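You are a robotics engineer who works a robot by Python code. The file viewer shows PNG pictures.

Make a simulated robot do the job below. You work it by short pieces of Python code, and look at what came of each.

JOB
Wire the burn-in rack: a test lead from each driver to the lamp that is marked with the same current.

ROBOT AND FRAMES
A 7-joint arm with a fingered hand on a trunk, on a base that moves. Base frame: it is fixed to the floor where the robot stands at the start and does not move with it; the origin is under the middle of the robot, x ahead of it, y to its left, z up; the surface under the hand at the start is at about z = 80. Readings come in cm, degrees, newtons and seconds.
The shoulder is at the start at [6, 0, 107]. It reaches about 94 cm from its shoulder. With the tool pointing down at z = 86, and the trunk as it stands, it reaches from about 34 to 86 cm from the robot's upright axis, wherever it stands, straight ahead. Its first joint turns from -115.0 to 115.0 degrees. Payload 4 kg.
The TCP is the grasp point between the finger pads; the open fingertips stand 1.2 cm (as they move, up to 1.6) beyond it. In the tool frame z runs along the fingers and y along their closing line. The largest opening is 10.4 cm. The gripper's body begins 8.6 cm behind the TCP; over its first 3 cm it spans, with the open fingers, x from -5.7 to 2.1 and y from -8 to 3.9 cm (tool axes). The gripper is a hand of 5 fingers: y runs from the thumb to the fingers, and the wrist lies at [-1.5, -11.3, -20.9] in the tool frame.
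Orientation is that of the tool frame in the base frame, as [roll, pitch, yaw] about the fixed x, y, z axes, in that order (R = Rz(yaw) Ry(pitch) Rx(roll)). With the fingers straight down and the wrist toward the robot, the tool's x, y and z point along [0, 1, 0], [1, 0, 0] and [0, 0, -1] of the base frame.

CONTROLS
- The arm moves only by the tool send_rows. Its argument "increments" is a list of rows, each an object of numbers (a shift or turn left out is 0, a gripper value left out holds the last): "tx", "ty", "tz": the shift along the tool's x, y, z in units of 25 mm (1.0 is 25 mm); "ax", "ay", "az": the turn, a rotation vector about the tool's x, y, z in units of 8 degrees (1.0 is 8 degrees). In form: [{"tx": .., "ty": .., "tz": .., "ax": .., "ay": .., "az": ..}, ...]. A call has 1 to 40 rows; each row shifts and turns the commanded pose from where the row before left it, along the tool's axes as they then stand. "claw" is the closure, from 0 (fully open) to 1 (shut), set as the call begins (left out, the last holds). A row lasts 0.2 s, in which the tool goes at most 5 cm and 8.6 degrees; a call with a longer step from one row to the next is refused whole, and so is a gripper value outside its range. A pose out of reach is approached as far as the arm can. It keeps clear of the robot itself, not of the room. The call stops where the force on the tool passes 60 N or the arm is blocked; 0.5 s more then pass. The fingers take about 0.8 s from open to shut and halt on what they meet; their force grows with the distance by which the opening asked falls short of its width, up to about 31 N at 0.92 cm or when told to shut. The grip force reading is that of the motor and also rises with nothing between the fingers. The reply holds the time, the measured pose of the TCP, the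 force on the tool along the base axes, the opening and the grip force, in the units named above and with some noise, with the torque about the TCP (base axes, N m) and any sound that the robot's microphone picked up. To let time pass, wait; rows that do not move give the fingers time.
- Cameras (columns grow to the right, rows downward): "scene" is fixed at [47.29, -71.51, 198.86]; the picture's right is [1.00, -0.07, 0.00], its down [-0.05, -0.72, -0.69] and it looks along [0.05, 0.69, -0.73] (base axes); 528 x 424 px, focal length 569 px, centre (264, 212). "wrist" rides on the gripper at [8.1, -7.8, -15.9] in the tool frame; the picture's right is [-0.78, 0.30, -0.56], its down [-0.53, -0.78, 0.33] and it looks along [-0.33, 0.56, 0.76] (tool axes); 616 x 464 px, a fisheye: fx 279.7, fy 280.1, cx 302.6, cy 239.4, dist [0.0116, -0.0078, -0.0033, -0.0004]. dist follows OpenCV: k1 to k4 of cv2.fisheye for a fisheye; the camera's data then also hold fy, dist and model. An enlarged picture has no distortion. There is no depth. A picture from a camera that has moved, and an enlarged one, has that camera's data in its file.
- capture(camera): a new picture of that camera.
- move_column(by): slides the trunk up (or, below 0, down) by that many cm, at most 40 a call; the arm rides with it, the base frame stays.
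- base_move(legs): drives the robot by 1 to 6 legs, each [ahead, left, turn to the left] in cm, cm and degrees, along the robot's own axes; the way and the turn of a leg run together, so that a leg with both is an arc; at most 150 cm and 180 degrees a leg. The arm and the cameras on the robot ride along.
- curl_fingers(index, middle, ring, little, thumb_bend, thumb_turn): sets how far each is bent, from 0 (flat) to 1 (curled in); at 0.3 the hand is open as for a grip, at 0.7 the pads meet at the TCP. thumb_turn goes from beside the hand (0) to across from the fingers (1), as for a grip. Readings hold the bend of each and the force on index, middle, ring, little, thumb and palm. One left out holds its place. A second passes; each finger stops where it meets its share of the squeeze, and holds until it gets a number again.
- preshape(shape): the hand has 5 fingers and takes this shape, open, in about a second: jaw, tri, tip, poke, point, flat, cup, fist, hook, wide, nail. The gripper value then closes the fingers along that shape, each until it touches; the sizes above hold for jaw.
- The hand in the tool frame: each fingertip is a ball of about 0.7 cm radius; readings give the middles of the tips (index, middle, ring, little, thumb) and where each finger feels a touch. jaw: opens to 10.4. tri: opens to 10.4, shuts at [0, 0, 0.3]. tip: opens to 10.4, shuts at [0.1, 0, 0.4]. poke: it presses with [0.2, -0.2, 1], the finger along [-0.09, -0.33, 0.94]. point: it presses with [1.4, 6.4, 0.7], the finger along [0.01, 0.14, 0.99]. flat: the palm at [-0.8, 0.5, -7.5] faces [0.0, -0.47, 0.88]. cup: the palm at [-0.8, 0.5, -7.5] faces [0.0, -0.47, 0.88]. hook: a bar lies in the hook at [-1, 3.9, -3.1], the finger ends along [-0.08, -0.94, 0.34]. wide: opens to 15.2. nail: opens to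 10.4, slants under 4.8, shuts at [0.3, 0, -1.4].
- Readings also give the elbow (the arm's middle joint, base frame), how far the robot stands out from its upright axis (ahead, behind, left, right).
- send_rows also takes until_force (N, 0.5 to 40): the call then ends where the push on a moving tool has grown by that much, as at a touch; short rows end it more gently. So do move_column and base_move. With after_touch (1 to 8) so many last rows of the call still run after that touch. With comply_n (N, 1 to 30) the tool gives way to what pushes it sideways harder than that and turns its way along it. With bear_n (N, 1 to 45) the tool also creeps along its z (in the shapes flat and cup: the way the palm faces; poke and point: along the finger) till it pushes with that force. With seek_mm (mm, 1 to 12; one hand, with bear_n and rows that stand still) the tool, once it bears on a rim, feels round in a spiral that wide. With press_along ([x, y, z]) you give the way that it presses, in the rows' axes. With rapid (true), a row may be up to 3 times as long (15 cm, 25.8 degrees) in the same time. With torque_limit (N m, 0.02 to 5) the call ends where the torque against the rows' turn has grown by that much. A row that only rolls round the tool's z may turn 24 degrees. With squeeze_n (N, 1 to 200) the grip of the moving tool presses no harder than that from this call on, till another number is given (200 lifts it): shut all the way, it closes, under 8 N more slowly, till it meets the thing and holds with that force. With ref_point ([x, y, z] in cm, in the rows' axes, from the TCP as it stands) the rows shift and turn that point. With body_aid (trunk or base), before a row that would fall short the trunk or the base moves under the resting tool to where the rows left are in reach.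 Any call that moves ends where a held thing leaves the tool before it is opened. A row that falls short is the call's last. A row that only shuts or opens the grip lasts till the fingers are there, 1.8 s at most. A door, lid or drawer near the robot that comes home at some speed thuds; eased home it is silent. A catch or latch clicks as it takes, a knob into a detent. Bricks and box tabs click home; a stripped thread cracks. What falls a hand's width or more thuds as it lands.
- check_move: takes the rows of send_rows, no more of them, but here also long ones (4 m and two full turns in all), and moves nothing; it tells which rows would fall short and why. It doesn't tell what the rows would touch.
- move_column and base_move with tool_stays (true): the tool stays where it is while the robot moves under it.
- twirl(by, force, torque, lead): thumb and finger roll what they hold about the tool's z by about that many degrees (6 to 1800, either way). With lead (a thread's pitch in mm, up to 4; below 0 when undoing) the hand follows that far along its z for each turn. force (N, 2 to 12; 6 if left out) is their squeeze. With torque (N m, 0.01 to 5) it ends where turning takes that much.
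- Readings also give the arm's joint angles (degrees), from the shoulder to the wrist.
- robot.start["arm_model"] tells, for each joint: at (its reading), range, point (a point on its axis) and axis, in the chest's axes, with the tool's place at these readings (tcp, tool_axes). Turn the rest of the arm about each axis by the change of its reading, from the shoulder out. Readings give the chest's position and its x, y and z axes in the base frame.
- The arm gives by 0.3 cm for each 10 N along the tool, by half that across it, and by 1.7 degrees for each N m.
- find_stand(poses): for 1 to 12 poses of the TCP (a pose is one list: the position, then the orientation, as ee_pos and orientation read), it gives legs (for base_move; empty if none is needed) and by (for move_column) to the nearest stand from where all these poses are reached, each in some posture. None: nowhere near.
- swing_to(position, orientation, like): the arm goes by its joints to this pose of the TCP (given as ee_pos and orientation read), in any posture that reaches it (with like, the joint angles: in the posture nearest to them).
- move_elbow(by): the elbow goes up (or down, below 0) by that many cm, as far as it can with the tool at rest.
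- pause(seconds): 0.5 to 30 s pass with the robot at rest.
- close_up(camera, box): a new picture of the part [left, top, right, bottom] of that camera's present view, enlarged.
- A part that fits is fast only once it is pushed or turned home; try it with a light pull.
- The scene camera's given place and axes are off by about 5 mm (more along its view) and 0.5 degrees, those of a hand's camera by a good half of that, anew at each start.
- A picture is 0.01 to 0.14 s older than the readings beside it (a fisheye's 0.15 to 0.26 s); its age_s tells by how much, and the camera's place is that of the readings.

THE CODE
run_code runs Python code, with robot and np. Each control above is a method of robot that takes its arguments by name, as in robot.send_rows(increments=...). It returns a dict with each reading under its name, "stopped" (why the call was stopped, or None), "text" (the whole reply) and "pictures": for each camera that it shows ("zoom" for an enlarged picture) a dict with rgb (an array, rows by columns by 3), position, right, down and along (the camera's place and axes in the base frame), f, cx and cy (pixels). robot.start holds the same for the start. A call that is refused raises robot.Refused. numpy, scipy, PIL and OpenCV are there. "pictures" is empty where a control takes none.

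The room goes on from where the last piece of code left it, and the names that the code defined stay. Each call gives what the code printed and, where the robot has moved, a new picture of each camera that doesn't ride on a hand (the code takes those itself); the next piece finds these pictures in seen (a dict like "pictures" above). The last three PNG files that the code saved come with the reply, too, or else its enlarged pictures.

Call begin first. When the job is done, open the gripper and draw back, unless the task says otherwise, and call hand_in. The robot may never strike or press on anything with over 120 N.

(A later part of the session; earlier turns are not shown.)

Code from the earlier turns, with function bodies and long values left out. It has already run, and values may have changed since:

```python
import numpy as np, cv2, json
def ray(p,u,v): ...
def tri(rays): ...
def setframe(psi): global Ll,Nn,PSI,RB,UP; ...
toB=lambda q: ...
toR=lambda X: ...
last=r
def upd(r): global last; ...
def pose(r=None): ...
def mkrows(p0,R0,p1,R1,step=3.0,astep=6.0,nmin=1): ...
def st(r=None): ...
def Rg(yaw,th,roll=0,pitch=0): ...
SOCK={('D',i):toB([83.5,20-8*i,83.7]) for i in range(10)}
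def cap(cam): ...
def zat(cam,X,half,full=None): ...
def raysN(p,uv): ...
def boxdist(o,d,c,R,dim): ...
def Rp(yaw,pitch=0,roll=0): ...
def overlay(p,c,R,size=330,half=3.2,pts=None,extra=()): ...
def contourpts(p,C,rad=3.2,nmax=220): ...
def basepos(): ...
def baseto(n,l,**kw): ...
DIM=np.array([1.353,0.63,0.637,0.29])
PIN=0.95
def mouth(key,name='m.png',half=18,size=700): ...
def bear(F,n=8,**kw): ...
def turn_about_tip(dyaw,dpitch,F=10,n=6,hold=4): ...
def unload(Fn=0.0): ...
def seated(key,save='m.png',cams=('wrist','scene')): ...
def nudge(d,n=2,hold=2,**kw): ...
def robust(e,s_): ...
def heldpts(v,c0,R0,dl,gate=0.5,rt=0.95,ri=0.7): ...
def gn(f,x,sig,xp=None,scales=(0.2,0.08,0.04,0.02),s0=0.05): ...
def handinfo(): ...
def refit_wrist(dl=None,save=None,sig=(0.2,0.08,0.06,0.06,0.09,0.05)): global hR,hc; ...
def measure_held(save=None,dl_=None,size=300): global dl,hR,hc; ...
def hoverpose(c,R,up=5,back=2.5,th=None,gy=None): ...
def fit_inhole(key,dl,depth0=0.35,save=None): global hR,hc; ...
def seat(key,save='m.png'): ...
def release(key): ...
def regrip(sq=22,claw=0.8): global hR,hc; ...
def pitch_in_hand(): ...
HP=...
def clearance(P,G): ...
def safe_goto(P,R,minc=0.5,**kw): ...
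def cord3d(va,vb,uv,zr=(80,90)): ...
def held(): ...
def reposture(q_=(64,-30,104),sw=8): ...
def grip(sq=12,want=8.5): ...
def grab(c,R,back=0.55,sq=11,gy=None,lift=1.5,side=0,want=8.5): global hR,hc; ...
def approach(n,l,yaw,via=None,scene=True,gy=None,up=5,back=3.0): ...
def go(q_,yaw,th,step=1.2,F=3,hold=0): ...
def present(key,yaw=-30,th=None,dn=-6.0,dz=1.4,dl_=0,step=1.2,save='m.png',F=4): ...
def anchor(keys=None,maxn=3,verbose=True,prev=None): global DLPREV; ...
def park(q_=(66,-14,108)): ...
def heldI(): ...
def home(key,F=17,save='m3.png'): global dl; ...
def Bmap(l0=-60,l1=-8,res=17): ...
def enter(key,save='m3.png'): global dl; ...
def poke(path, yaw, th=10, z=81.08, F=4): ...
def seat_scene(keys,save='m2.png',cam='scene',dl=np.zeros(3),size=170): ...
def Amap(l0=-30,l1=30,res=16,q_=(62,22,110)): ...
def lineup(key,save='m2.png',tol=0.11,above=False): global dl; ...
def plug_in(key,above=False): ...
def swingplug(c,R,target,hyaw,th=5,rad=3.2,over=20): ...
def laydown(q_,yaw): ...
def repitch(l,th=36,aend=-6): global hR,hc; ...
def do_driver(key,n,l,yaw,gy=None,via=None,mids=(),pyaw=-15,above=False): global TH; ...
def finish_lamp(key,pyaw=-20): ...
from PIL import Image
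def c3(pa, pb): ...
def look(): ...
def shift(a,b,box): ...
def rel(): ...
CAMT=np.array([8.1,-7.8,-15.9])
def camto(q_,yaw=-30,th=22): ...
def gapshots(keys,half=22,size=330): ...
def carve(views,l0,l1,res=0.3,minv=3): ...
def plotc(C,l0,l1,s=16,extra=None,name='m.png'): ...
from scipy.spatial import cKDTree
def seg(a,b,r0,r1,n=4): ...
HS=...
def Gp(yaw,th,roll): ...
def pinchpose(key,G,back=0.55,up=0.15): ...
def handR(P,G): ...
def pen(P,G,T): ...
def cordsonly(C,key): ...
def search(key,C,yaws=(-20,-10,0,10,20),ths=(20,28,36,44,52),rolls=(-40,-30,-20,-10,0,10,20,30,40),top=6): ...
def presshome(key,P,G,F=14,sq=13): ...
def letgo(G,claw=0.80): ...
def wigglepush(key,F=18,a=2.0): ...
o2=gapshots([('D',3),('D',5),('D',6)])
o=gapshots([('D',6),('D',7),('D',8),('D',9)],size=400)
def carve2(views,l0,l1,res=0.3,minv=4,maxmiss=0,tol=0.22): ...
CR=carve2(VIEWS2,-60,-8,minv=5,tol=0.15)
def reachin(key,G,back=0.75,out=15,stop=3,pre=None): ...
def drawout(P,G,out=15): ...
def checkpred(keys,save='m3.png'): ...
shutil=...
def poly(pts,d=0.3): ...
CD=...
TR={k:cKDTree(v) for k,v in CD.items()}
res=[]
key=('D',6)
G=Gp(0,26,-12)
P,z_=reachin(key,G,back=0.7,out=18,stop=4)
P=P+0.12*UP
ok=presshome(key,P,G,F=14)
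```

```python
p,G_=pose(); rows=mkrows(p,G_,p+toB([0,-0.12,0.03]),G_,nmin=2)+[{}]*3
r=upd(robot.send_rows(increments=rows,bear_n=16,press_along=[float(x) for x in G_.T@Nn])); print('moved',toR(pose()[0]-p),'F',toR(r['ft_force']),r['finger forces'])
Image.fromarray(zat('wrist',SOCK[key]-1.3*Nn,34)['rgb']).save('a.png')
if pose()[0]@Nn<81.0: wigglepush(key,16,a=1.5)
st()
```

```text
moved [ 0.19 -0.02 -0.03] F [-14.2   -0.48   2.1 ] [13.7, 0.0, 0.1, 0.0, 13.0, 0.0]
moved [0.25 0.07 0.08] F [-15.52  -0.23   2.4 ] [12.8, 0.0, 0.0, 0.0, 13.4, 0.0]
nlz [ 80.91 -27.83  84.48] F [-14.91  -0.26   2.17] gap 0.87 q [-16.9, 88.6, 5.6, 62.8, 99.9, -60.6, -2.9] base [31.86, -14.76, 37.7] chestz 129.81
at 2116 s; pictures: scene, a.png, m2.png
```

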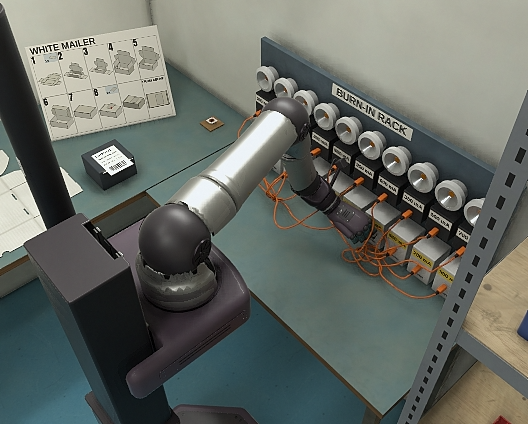

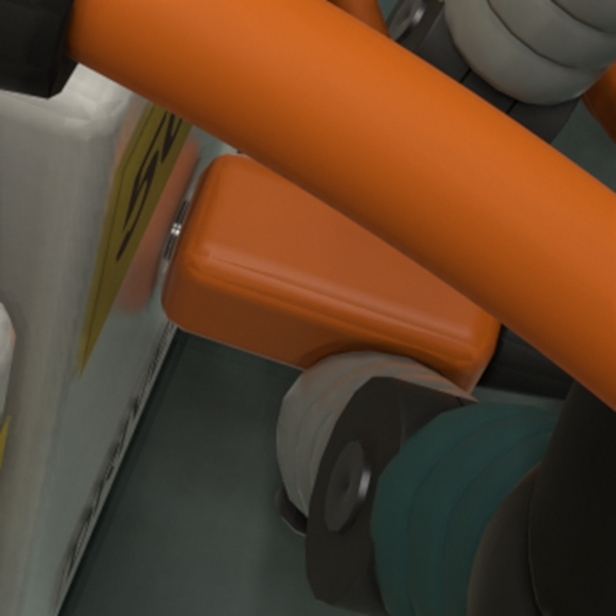

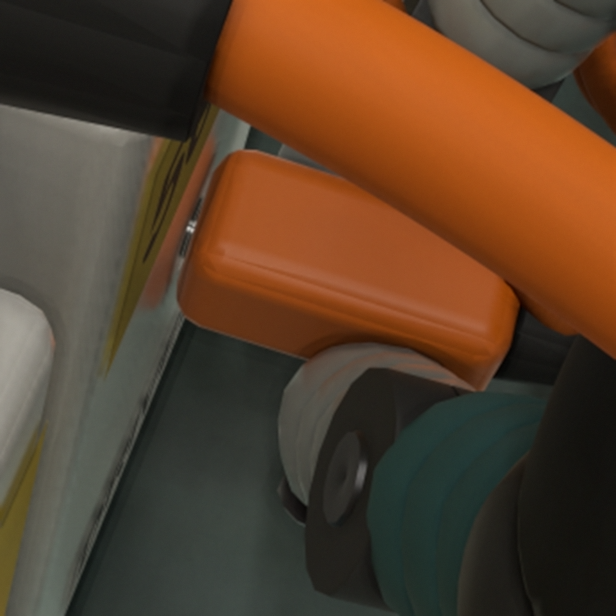

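```python
for k in range(3):
    p,G_=pose(); rows=mkrows(p,G_,p+0.14*UP,G_,nmin=2)+[{}]*3
    r=upd(robot.send_rows(increments=rows,bear_n=15,press_along=[float(x) for x in G_.T@Nn])); F=toR(r['ft_force']); print('moved',toR(pose()[0]-p),'F',F,r['finger forces'])
    if F[2]<-1.2 or pose()[0]@Nn>81.3: break
Image.fromarray(zat('wrist',SOCK[key]-1.3*Nn,34)['rgb']).save('m2.png'); st()
```

```text
moved [ 0.08 -0.05  0.06] F [-14.51  -0.88   0.4 ] [12.7, 0.0, 0.0, 0.1, 12.9, 0.0]
moved [ 0.01 -0.01  0.02] F [-14.78  -0.42   0.  ] [12.4, 0.0, 0.1, 0.0, 13.0, 0.1]
moved [0.09 0.02 0.21] F [-13.97  -0.67  -2.4 ] [12.1, 0.1, 0.1, 0.0, 12.7, 0.0]
nlz [ 81.08 -27.86  84.77] F [-14.35  -0.86  -2.23] gap 0.85 q [-16.8, 88.4, 5.6, 63.1, 99.7, -60.5, -2.7] base [31.87, -14.76, 37.7] chestz 129.81
at 2120 s; pictures: scene, m2.png
```

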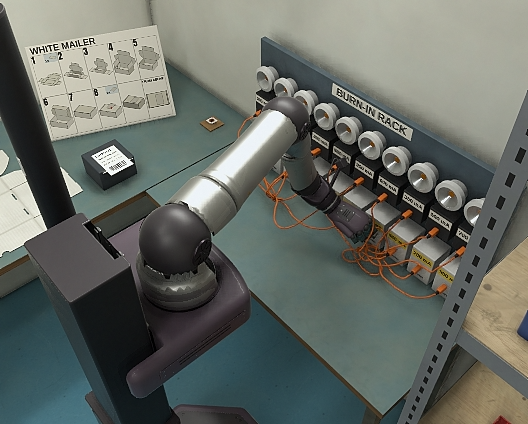

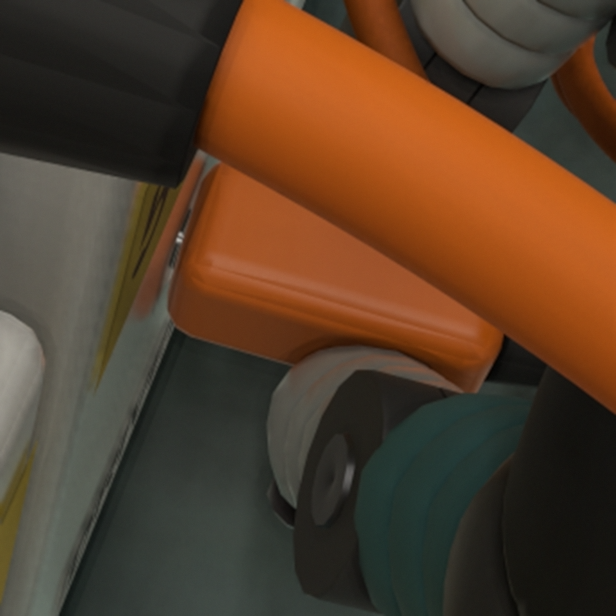

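```python
def fitseat(key,save='m3.png'):
    c0=SOCK[key]-DIM[0]*Nn; v=zat('wrist',c0,45); d=raysN(v,contourpts(v,c0,nmax=400)); o=v['position']
    def un(x):
        R=Rp(x[1],x[2],x[3]); return SOCK[key]+x[4]*Ll+x[5]*UP+(x[0]-DIM[0]-PIN)*R[:,0],R
    x,e,sc=max((gn(lambda x: boxdist(o,d,*un(x),DIM),np.array([d0,0,0,ro,0,0.]),(0.3,8,8,25,0.12,0.12),xp=np.array([0.95,0,0,ro,0,0.]),scales=(0.2,0.1,0.05,0.025)) for d0 in (0.9,1.1) for ro in (0,-15)),key=lambda t:t[2])
    print(key,x.round(2),int((abs(e)<0.03).sum()),len(e)); Image.fromarray(overlay(v,*un(x),400)).save(save); return x
x=fitseat(key)
```

```text
('D', 6) [ 0.8   9.88 -7.03 -1.8  -0.05  0.06] 80 400
at 2120 s; pictures: m3.png
```

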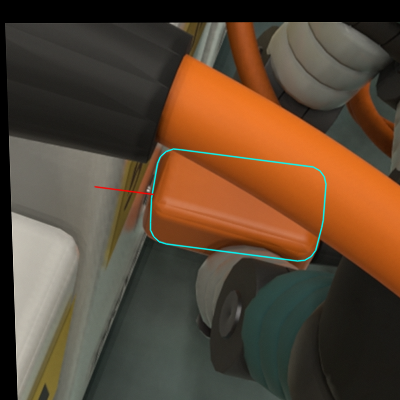

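```python
letgo(G,claw=0.82); shutil.copy('m3.png','a.png')
r=safe_goto(P+toB([0.1,-0.05,0.05]),G,step=0.3,until_force=3,minc=0,hold=3); st()
r=upd(robot.send_rows(increments=[{}]*5,claw=1.0,squeeze_n=18)); print('ff',r['finger forces'],toR(r['mean force']),r['finger_gap'])
Image.fromarray(zat('wrist',SOCK[key]-1.3*Nn,34)['rgb']).save('b.png')
if held(): wigglepush(key,19,a=2.5)
st()
```

```text
eased [-4.56 -2.18 -2.4 ]
nlz [ 80.4  -27.89  84.82] F [-0.27  0.26  0.16] gap 1.84 q [-17.4, 87.2, 5.1, 66.2, 98.1, -59.9, 0.4] base [31.87, -14.76, 37.7] chestz 129.83
ff [17.3, 0.1, 0.1, 0.1, 15.9, 0.0] [-0.08 -0.66  0.28] 0.7
moved [ 0.64 -0.01 -0.07] F [-17.57  -1.44   4.6 ] [18.6, 0.0, 0.0, 0.0, 17.8, 0.0]
nlz [ 81.05 -27.93  84.77] F [-18.38  -0.63   3.23] gap 0.67 q [-16.8, 88.1, 5.7, 63.6, 98.8, -60.6, -2.0] base [31.86, -14.76, 37.7] chestz 129.91
at 2131 s; pictures: scene, a.png, b.png, m2.png
```

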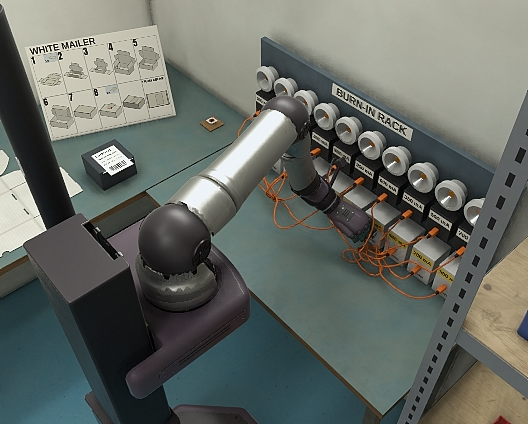

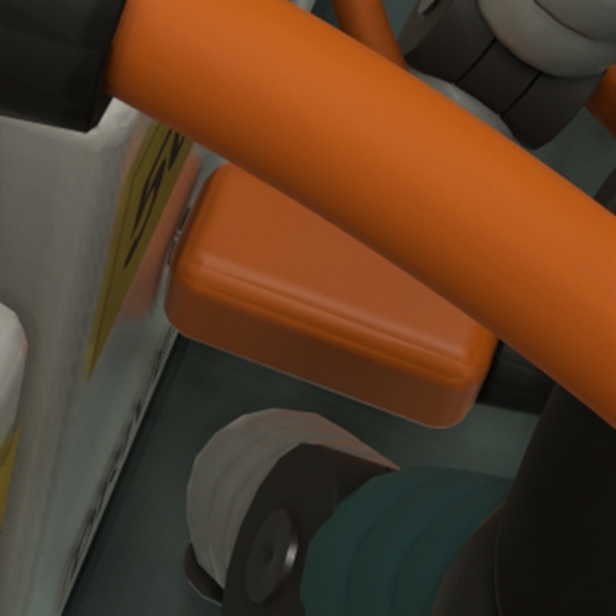

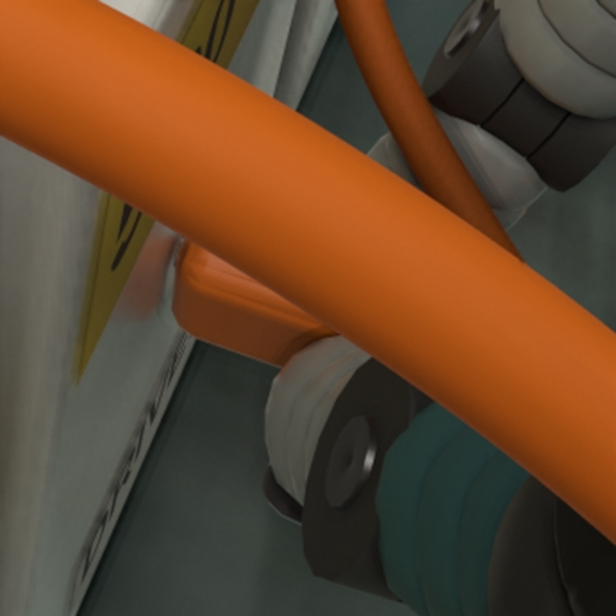

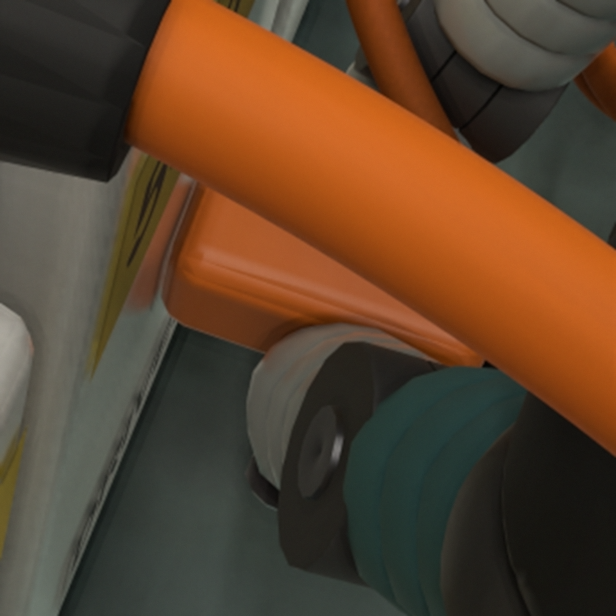

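```python
letgo(G,claw=0.81)
r=safe_goto(P+toB([-0.8,0,0.6]),G,step=0.4,until_force=3,minc=0); assert r and not r.get('stopped')
r=safe_goto(P-5*z_+toB([-0.3,0,0]),G,step=0.6,until_force=2.5,hold=1); assert r and not r.get('stopped')
a=cap('wrist')['rgb']
r=safe_goto(P-18*z_,G,step=1,until_force=2.5,hold=1); assert r and not r.get('stopped')
st()
assert safe_goto(toB([70,-27,104]),Rg(-10,28))
camto((81.5,-24,118.5)); o=gapshots([('D',4),('D',5),('D',6),('D',7)],size=380)
camto((81.5,-39.5,118.5)); o2=gapshots([('D',6),('D',7),('D',8),('D',9)],size=380)
Image.fromarray(np.vstack([np.hstack(o),np.hstack(o2)])).save('a.png')
```

```text
eased [-5.29 -1.5   0.3 ]
nlz [ 71.96 -24.55 100.49] F [-0.52 -0.36 -0.6 ] gap 1.82 q [-20.1, 59.6, 10.7, 96.4, 101.9, -66.5, 4.9] base [31.87, -14.76, 37.7] chestz 129.81
tcp [ 76.25 -29.98 100.72]
Traceback (most recent call last):
  File "code208", line 8, in <module>
    camto((81.5,-24,118.5)); o=gapshots([('D',4),('D',5),('D',6),('D',7)],size=380)
                               ~~~~~~~~^^^^^^^^^^^^^^^^^^^^^^^^^^^^^^^^^^^^^^^^^^^^
  File "code179", line 7, in gapshots
    v=zat('wrist',SOCK[k]-0.6*Nn+0.3*UP,half,full); im=Image.fromarray(v['rgb']).resize((size,size),Image.LANCZOS)
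                                                                       ~^^^^^^^
TypeError: 'NoneType' object is not subscriptable
at 2151 s; pictures: scene, m3.png
```

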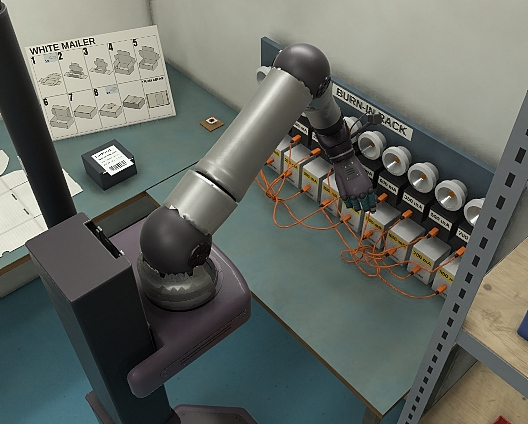

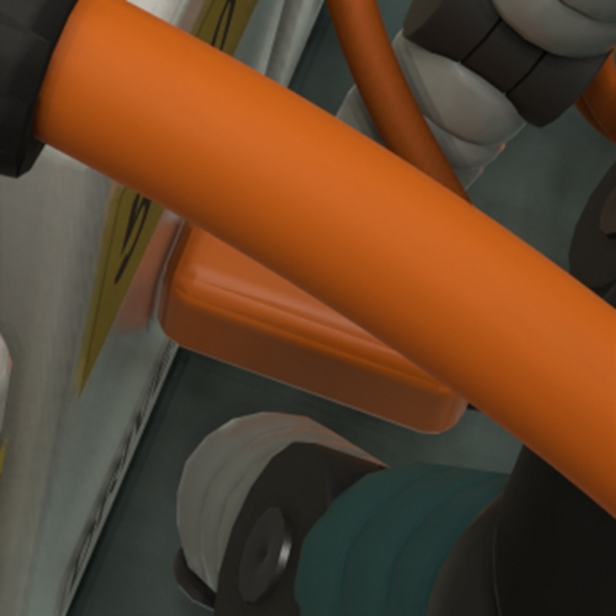

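```python
o=gapshots([('D',6),('D',7),('D',8),('D',9)],size=380)
camto((81.5,-32,118.5)); o2=gapshots([('D',7),('D',8),('D',9)],size=380)
camto((81.5,-8,118.5)); o3=gapshots([('D',4),('D',5),('D',6),('D',7)],size=380)
Image.fromarray(np.vstack([np.hstack(o),np.hstack([o2[0]*0]+o2),np.hstack(o3)])).save('a.png')
```

```text
tcp [ 76.25 -37.98 100.72]
tcp [ 76.25 -13.98 100.72]
at 2165 s; pictures: scene, a.png
```

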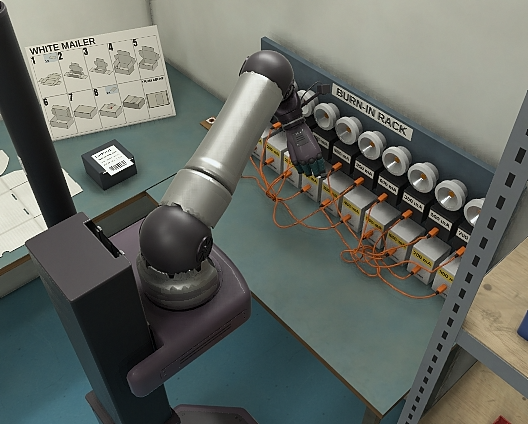

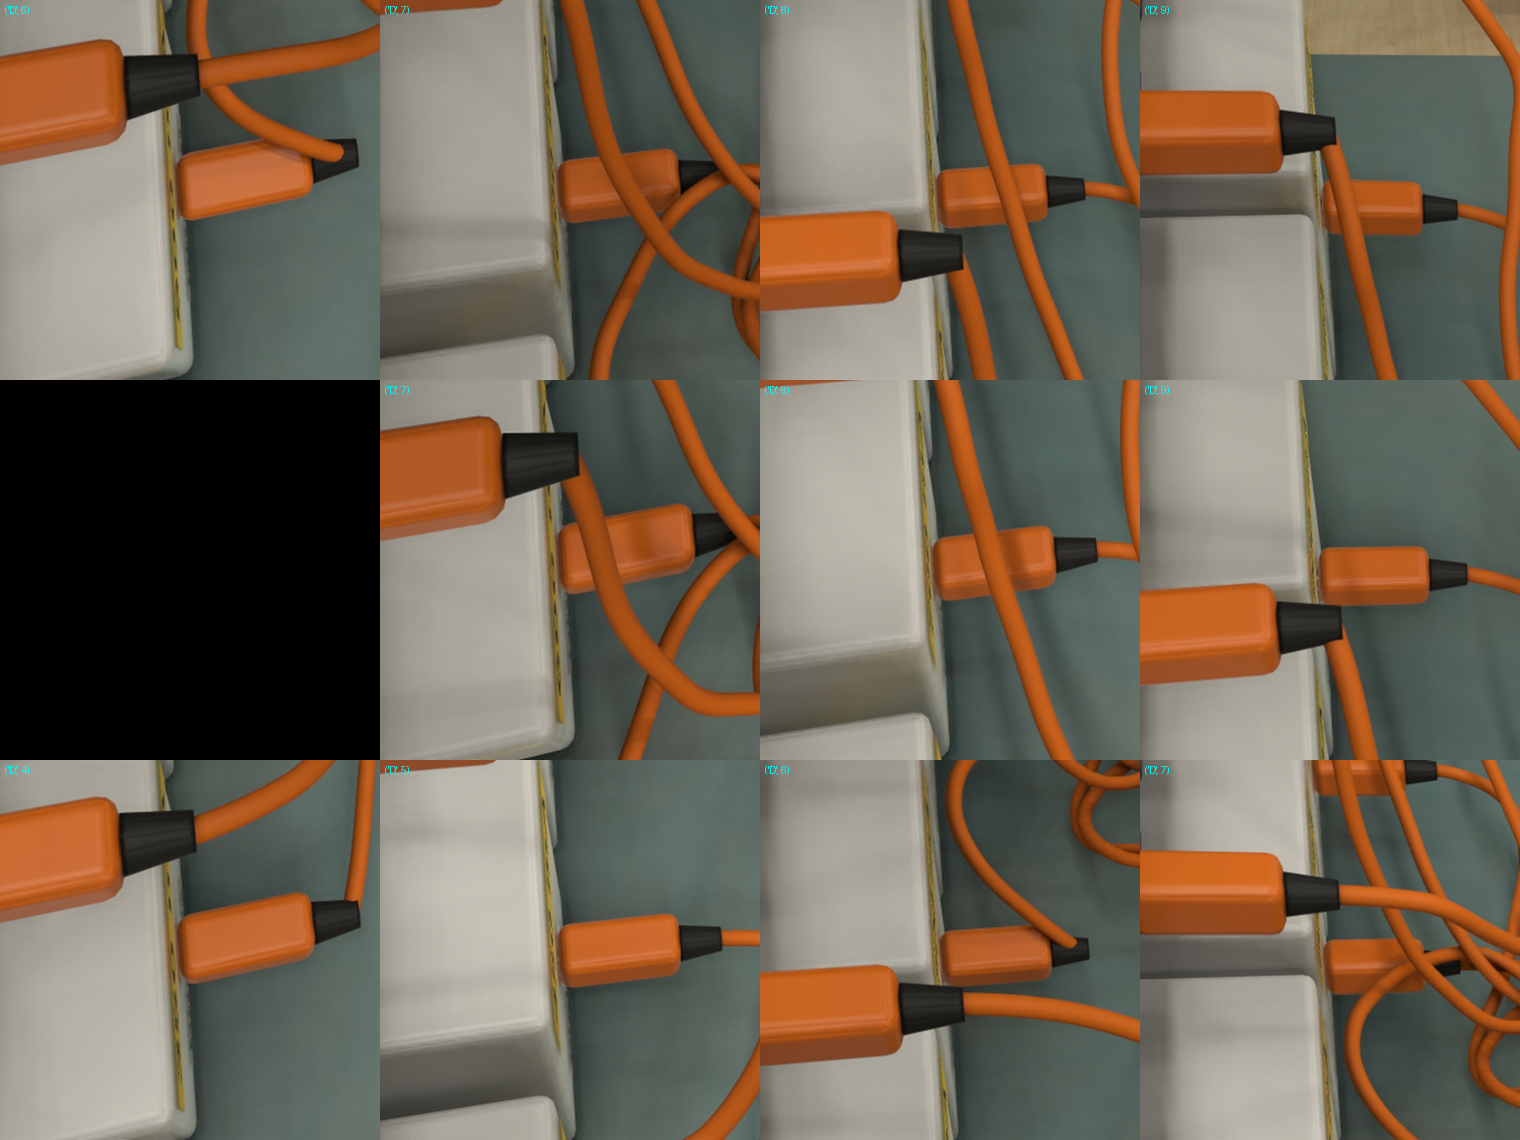

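```python
assert safe_goto(toB([68,-16,104]),Rg(-10,32))
K=[]
for q_,yaw,th in (((64,-41,97),20,52),((68,-44,99),-5,36),((66,-50,98),45,48)):
    assert safe_goto(toB([66,q_[1],103]),Rg(yaw,40))
    if abs(last['joint angles'][2])>20: upd(robot.move_elbow(by=4))
    assert safe_goto(toB(q_),Rg(yaw,th),hold=3); K.append(zat('wrist',toB([76,-35,85.5]),85)); st()
for v,nm in zip(K,('a.png','b.png','m.png')): Image.fromarray(v['rgb']).resize((1100,1100),Image.LANCZOS).save(nm)
```

```text
nlz [ 64.06 -41.27  97.12] F [-0.11  0.33 -0.23] gap 1.82 q [11.3, 69.2, -2.4, 128.3, 9.3, -77.2, 70.5] base [31.87, -14.76, 37.7] chestz 129.83
nlz [ 68.05 -44.02  98.92] F [ 0.21 -0.02 -0.53] gap 1.82 q [2.6, 55.4, 2.0, 117.3, 62.2, -47.4, 41.1] base [31.87, -14.76, 37.7] chestz 129.83
nlz [ 66.09 -50.    98.04] F [ 0.13  0.12 -0.12] gap 1.82 q [45.7, 62.6, 2.5, 114.4, -44.6, -53.9, 62.1] base [31.87, -14.76, 37.7] chestz 129.8
at 2177 s; pictures: scene, a.png, b.png, m.png
```

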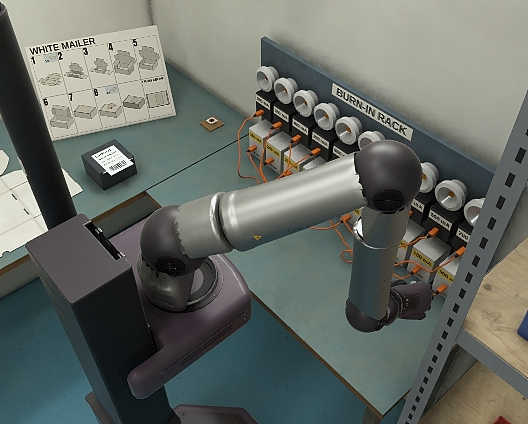

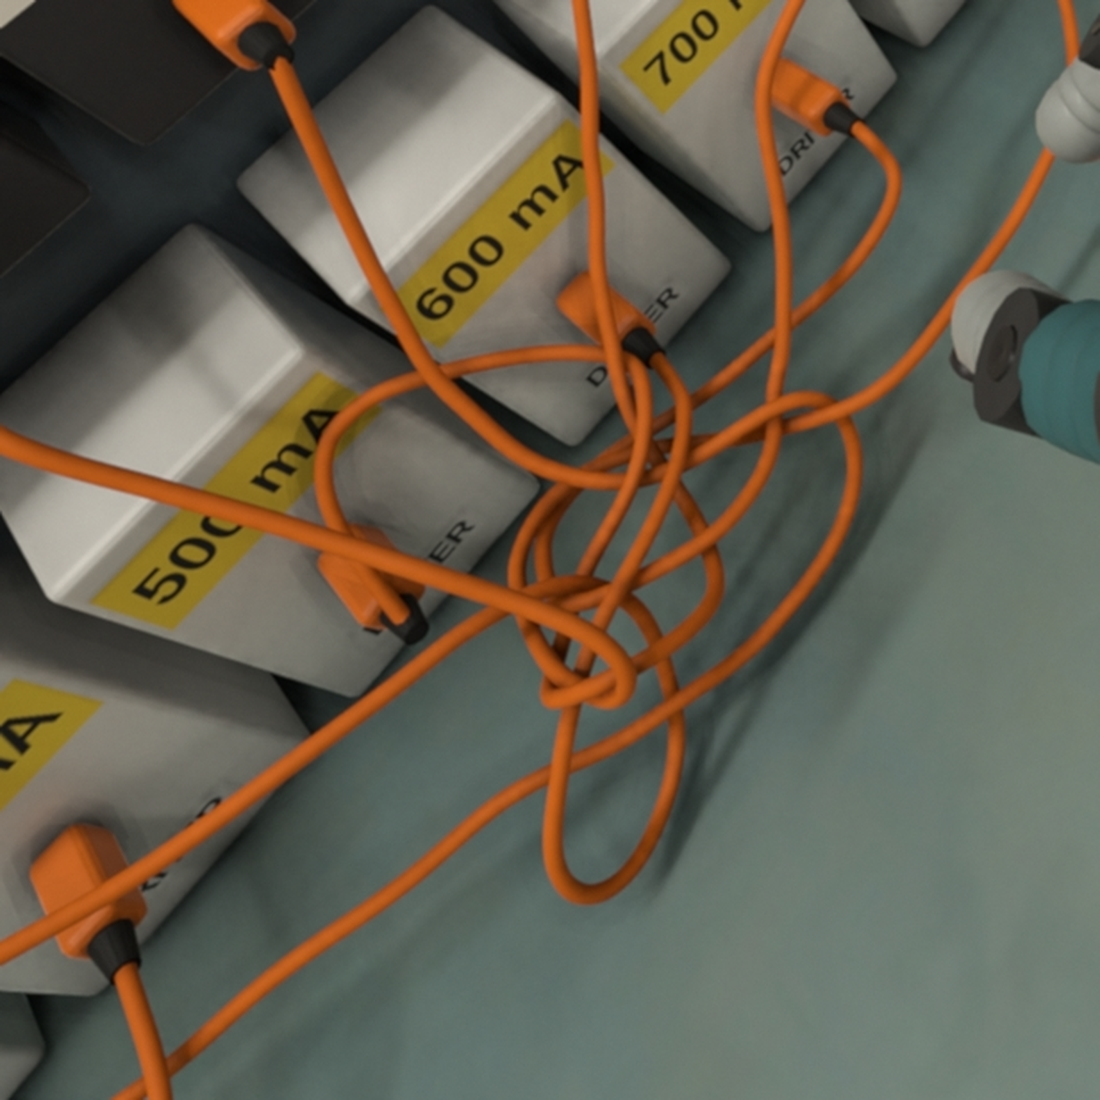

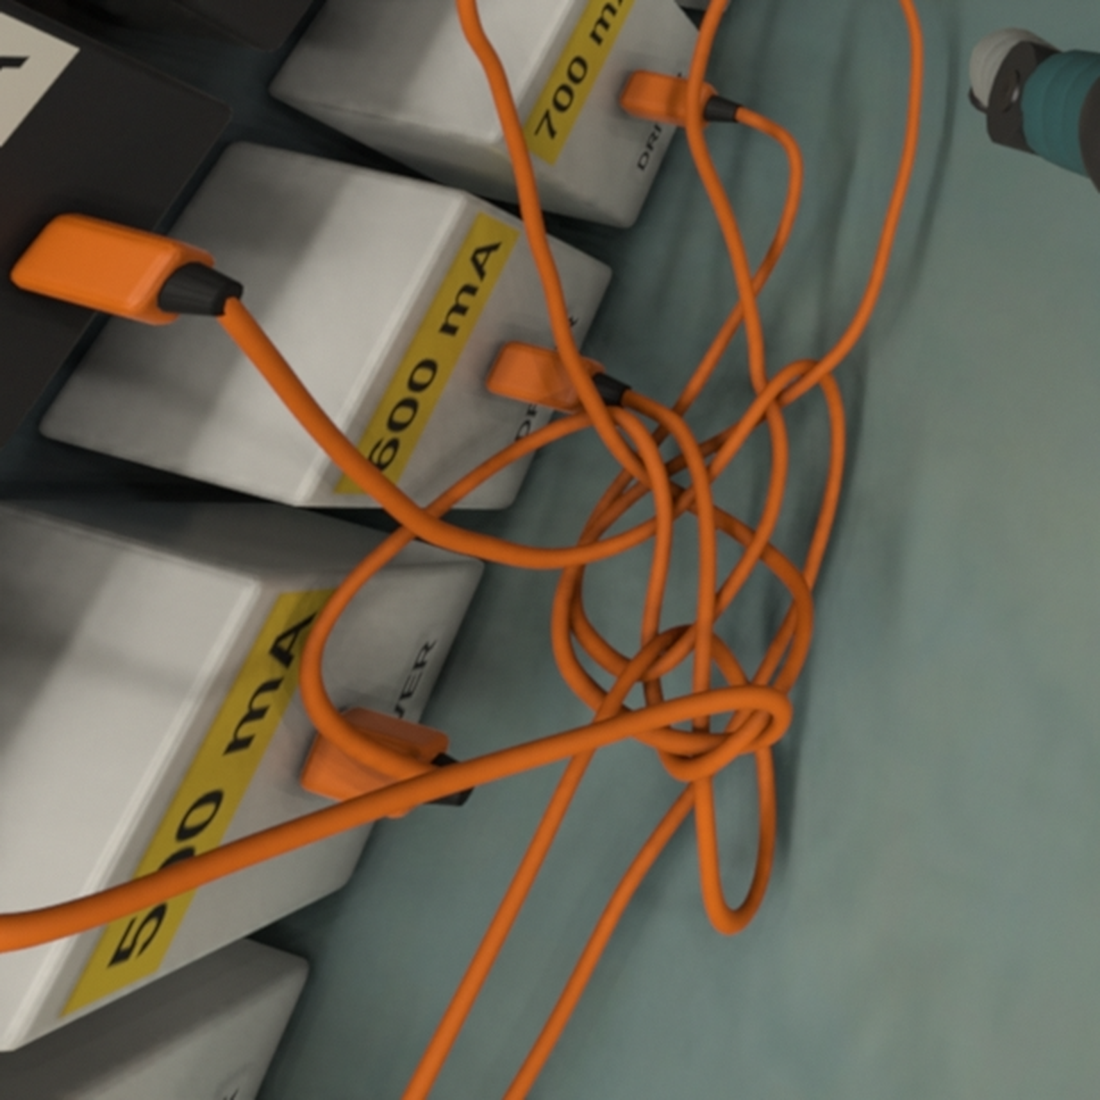

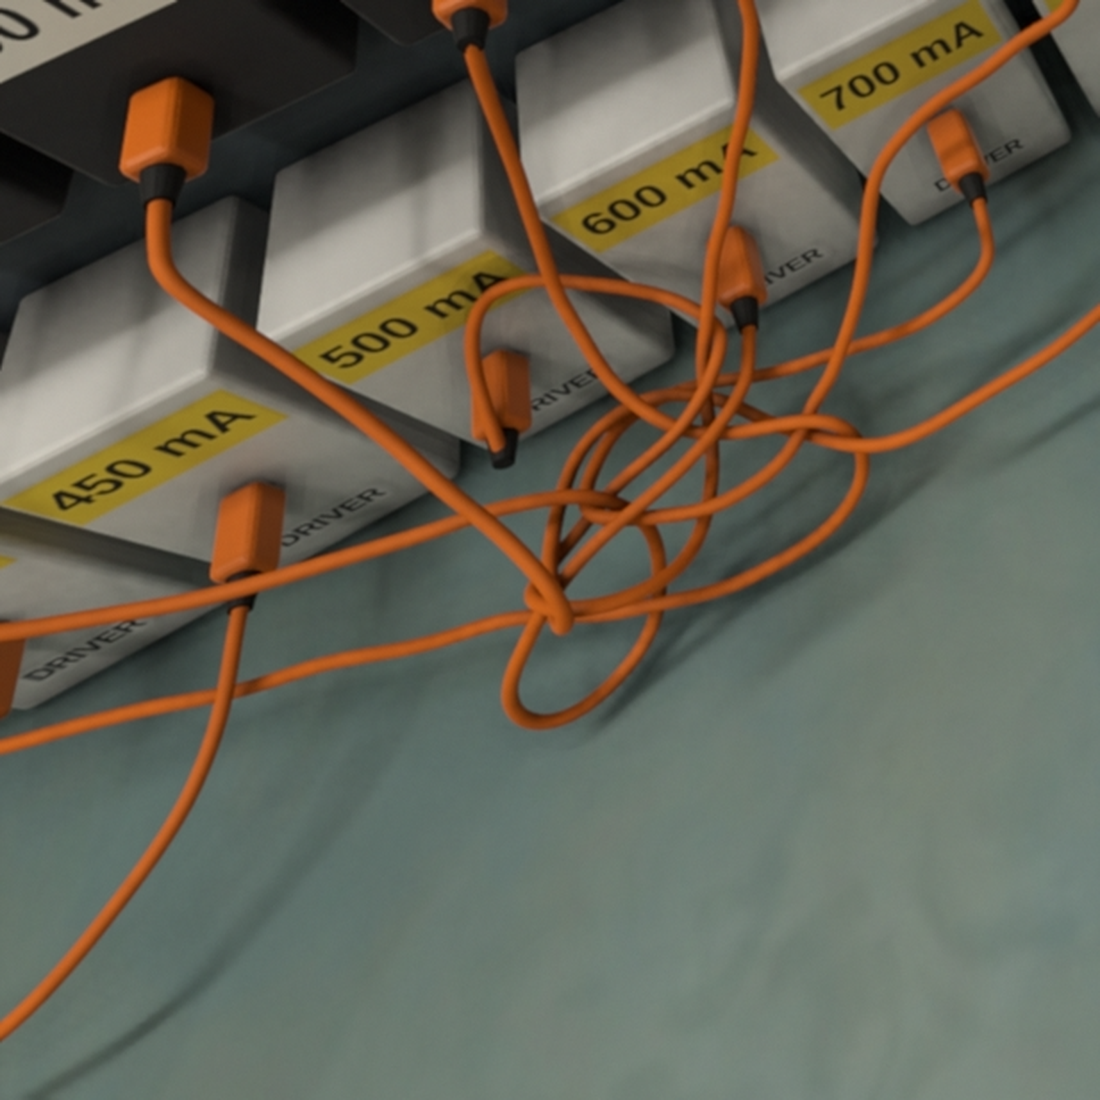

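```python
def rd(v,u,s=616/1100): return ray(v,u[0]*s,u[1]*s)
Xc,e=tri([rd(K[0],(590,475)),rd(K[1],(610,505)),rd(K[2],(650,400))]); print(toR(Xc),e)
Z=[zat('wrist',Xc,34)]
for q_,yaw,th in (((69,-49,97),25,40),((72,-42,100),-25,30),((66,-38,96),5,55),((69,-30,99),-25,45)):
    assert safe_goto(toB([68,q_[1],101]),Rg(yaw,40))
    if abs(last['joint angles'][2])>20: upd(robot.move_elbow(by=4))
    assert safe_goto(toB(q_),Rg(yaw,th),hold=3,until_force=3); Z.append(zat('wrist',Xc,34))
zs=zat('scene',Xc,14); Z.append(zs)
ims=[np.array(Image.fromarray(v['rgb']).resize((600,600),Image.LANCZOS)) for v in Z]
Image.fromarray(np.vstack([np.hstack(ims[:3]),np.hstack(ims[3:])])).save('a.png')
```

```text
[ 77.47 -33.49  85.31] [0.41963048845455775, 0.5634611156679173, 0.206314850070508]
at 2195 s; pictures: scene, a.png
```

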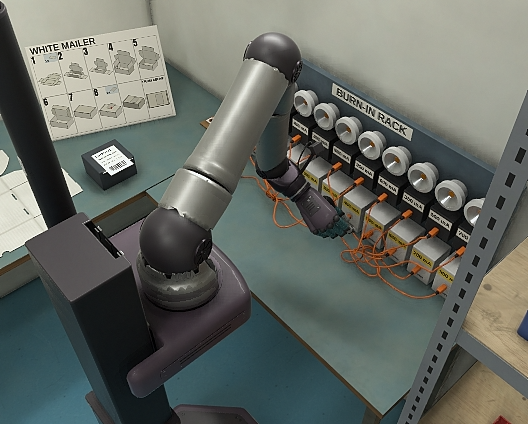

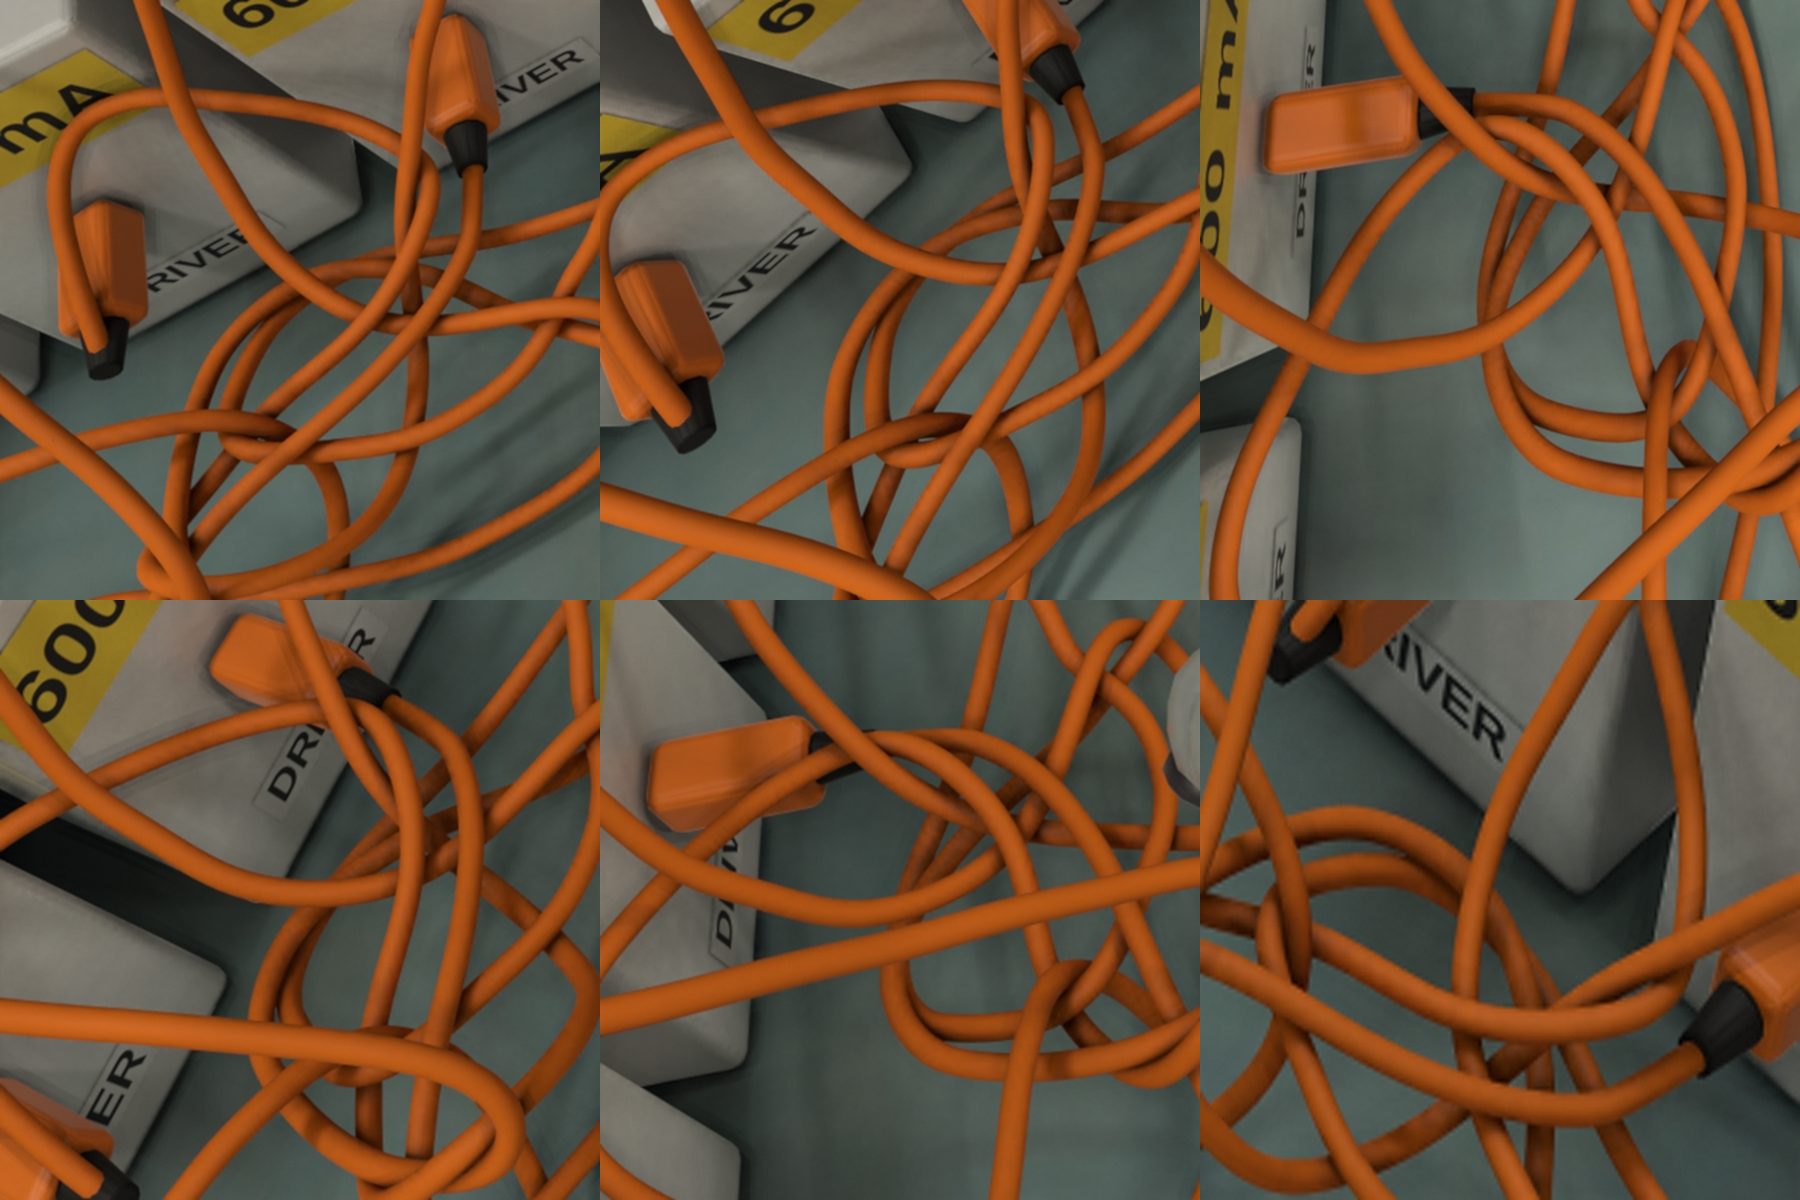

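```python
Xk=toB([72,2,85]); Z=[]
for q_,yaw,th in (((64,-14,100),40,45),((62,-8,98),15,52),((68,-6,100),0,34),((72,-4,101),-25,26),((66,4,100),-15,40)):
    assert safe_goto(toB([66,q_[1],103]),Rg(yaw,38))
    if abs(last['joint angles'][2])>20: upd(robot.move_elbow(by=4))
    assert safe_goto(toB(q_),Rg(yaw,th),hold=3,until_force=3); Z.append(zat('wrist',Xk,62))
assert safe_goto(toB([64,-10,106]),Rg(0,38)); park((60,-42,110))
Z.append(zat('scene',Xk,26))
ims=[np.array(Image.fromarray(v['rgb']).resize((620,620),Image.LANCZOS)) for v in Z]
Image.fromarray(np.vstack([np.hstack(ims[:3]),np.hstack(ims[3:])])).save('a.png')
```

```text
nlz [ 59.73 -41.89 110.22] F [ 0.03 -0.27 -0.19] gap 1.82 q [-6.6, 29.7, -5.7, 140.3, 59.3, -42.9, 43.2] base [31.87, -14.76, 37.7] chestz 129.9
at 2223 s; pictures: scene, a.png
```

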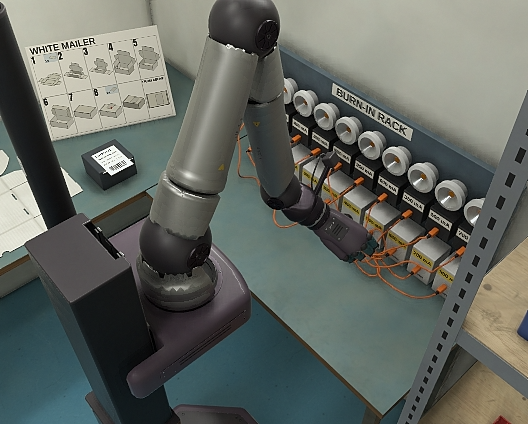

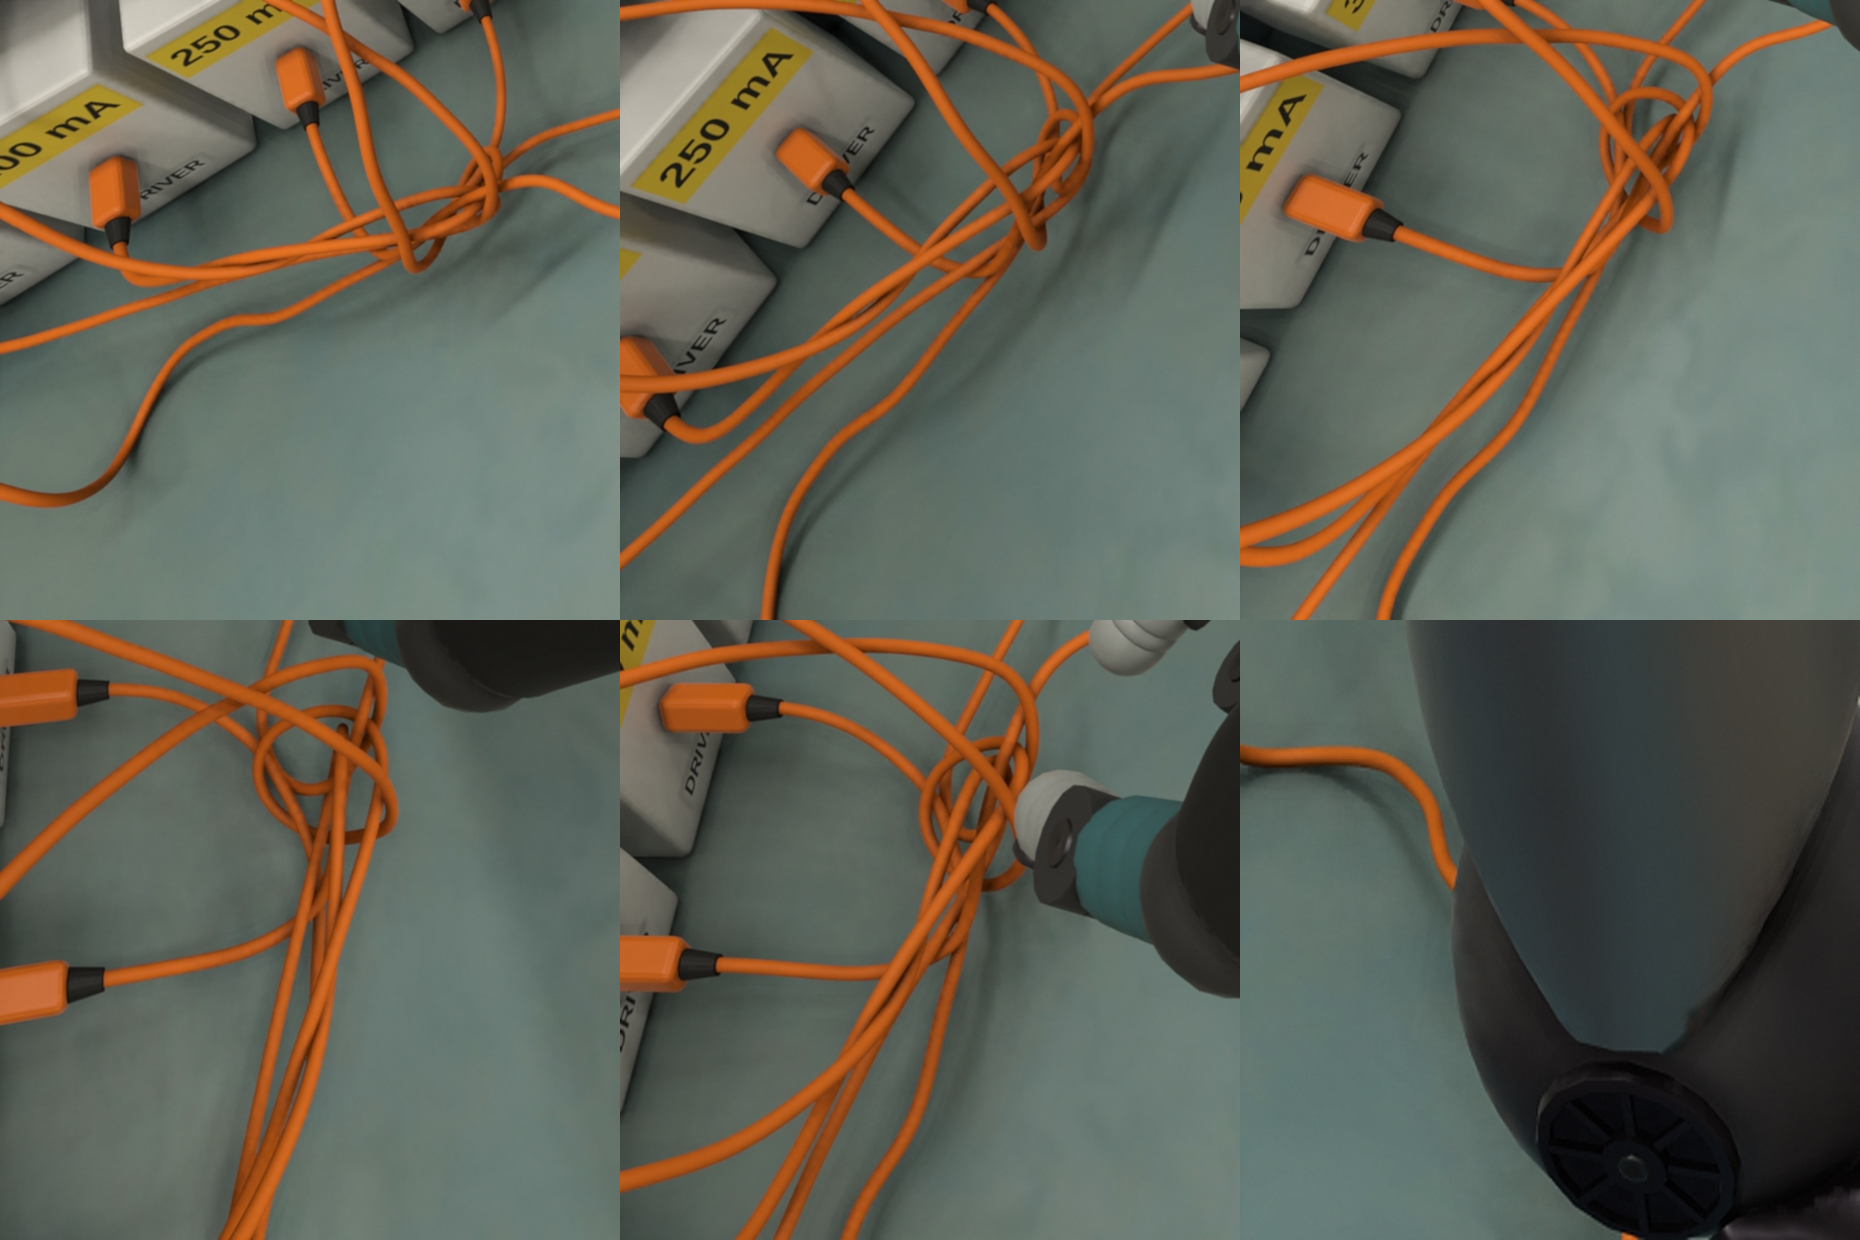

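```python
park((62,-10,110)); r=baseto(16,-6); print(r.get('stopped'),basepos()); upd(robot.move_column(by=-5))
park((58,28,111))
S1=zat('scene',toB([73.5,5,86.5]),30); Image.fromarray(S1['rgb']).resize((1320,1060),Image.LANCZOS).save('a.png')
Z=[]
for q_,yaw,th in (((62,-6,90),10,72),((58,-2,88),0,80)):
    assert safe_goto(toB([58,q_[1],102]),Rg(yaw,50))
    if abs(last['joint angles'][2])>20: upd(robot.move_elbow(by=4))
    G=Rg(yaw,th); print(toR(toB(q_)+G@CAMT),(handR(toB(q_),G)[:,2]-HS[:,3]).min(),robot.check_move(increments=mkrows(*pose(),toB(q_),G,3,6)[:40])['text'][:200])
```

```text
nlz [ 61.86 -10.46 109.96] F [-0.21  0.3   0.39] gap 1.82 q [-37.6, 43.3, 16.8, 107.9, 112.6, -71.0, 23.1] base [31.87, -14.76, 37.7] chestz 129.86
None (array([15.76, -6.66]), 37.3)
nlz [ 57.9   27.95 110.79] F [-0.17  0.23  0.77] gap 1.82 q [-48.8, 47.3, 23.3, 87.1, 121.4, -89.1, 16.6] base [16.56, 4.27, 37.3] chestz 125.0
[ 48.22  -0.51 102.62] 85.9563136541716 every row is in reach
fingertips at the last pose, as now bent (base frame): [[54.6, 31.5, 90.0], [49.6, 29.2, 90.7], [48.5, 28.4, 89.5], [47.7, 27.9, 88.6], [52.0, 33.8, 90.1]]
[43.75  5.8  98.74] 83.26295782211278 every row is in reach
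fingertips at the last pose, as now bent (base frame): [[48.7, 32.3, 88.1], [43.3, 30.8, 88.1], [42.2, 30.3, 86.7], [41.4, 30.0, 85.7], [46.5, 35.0, 88.1]]
at 2235 s; pictures: scene, a.png
```

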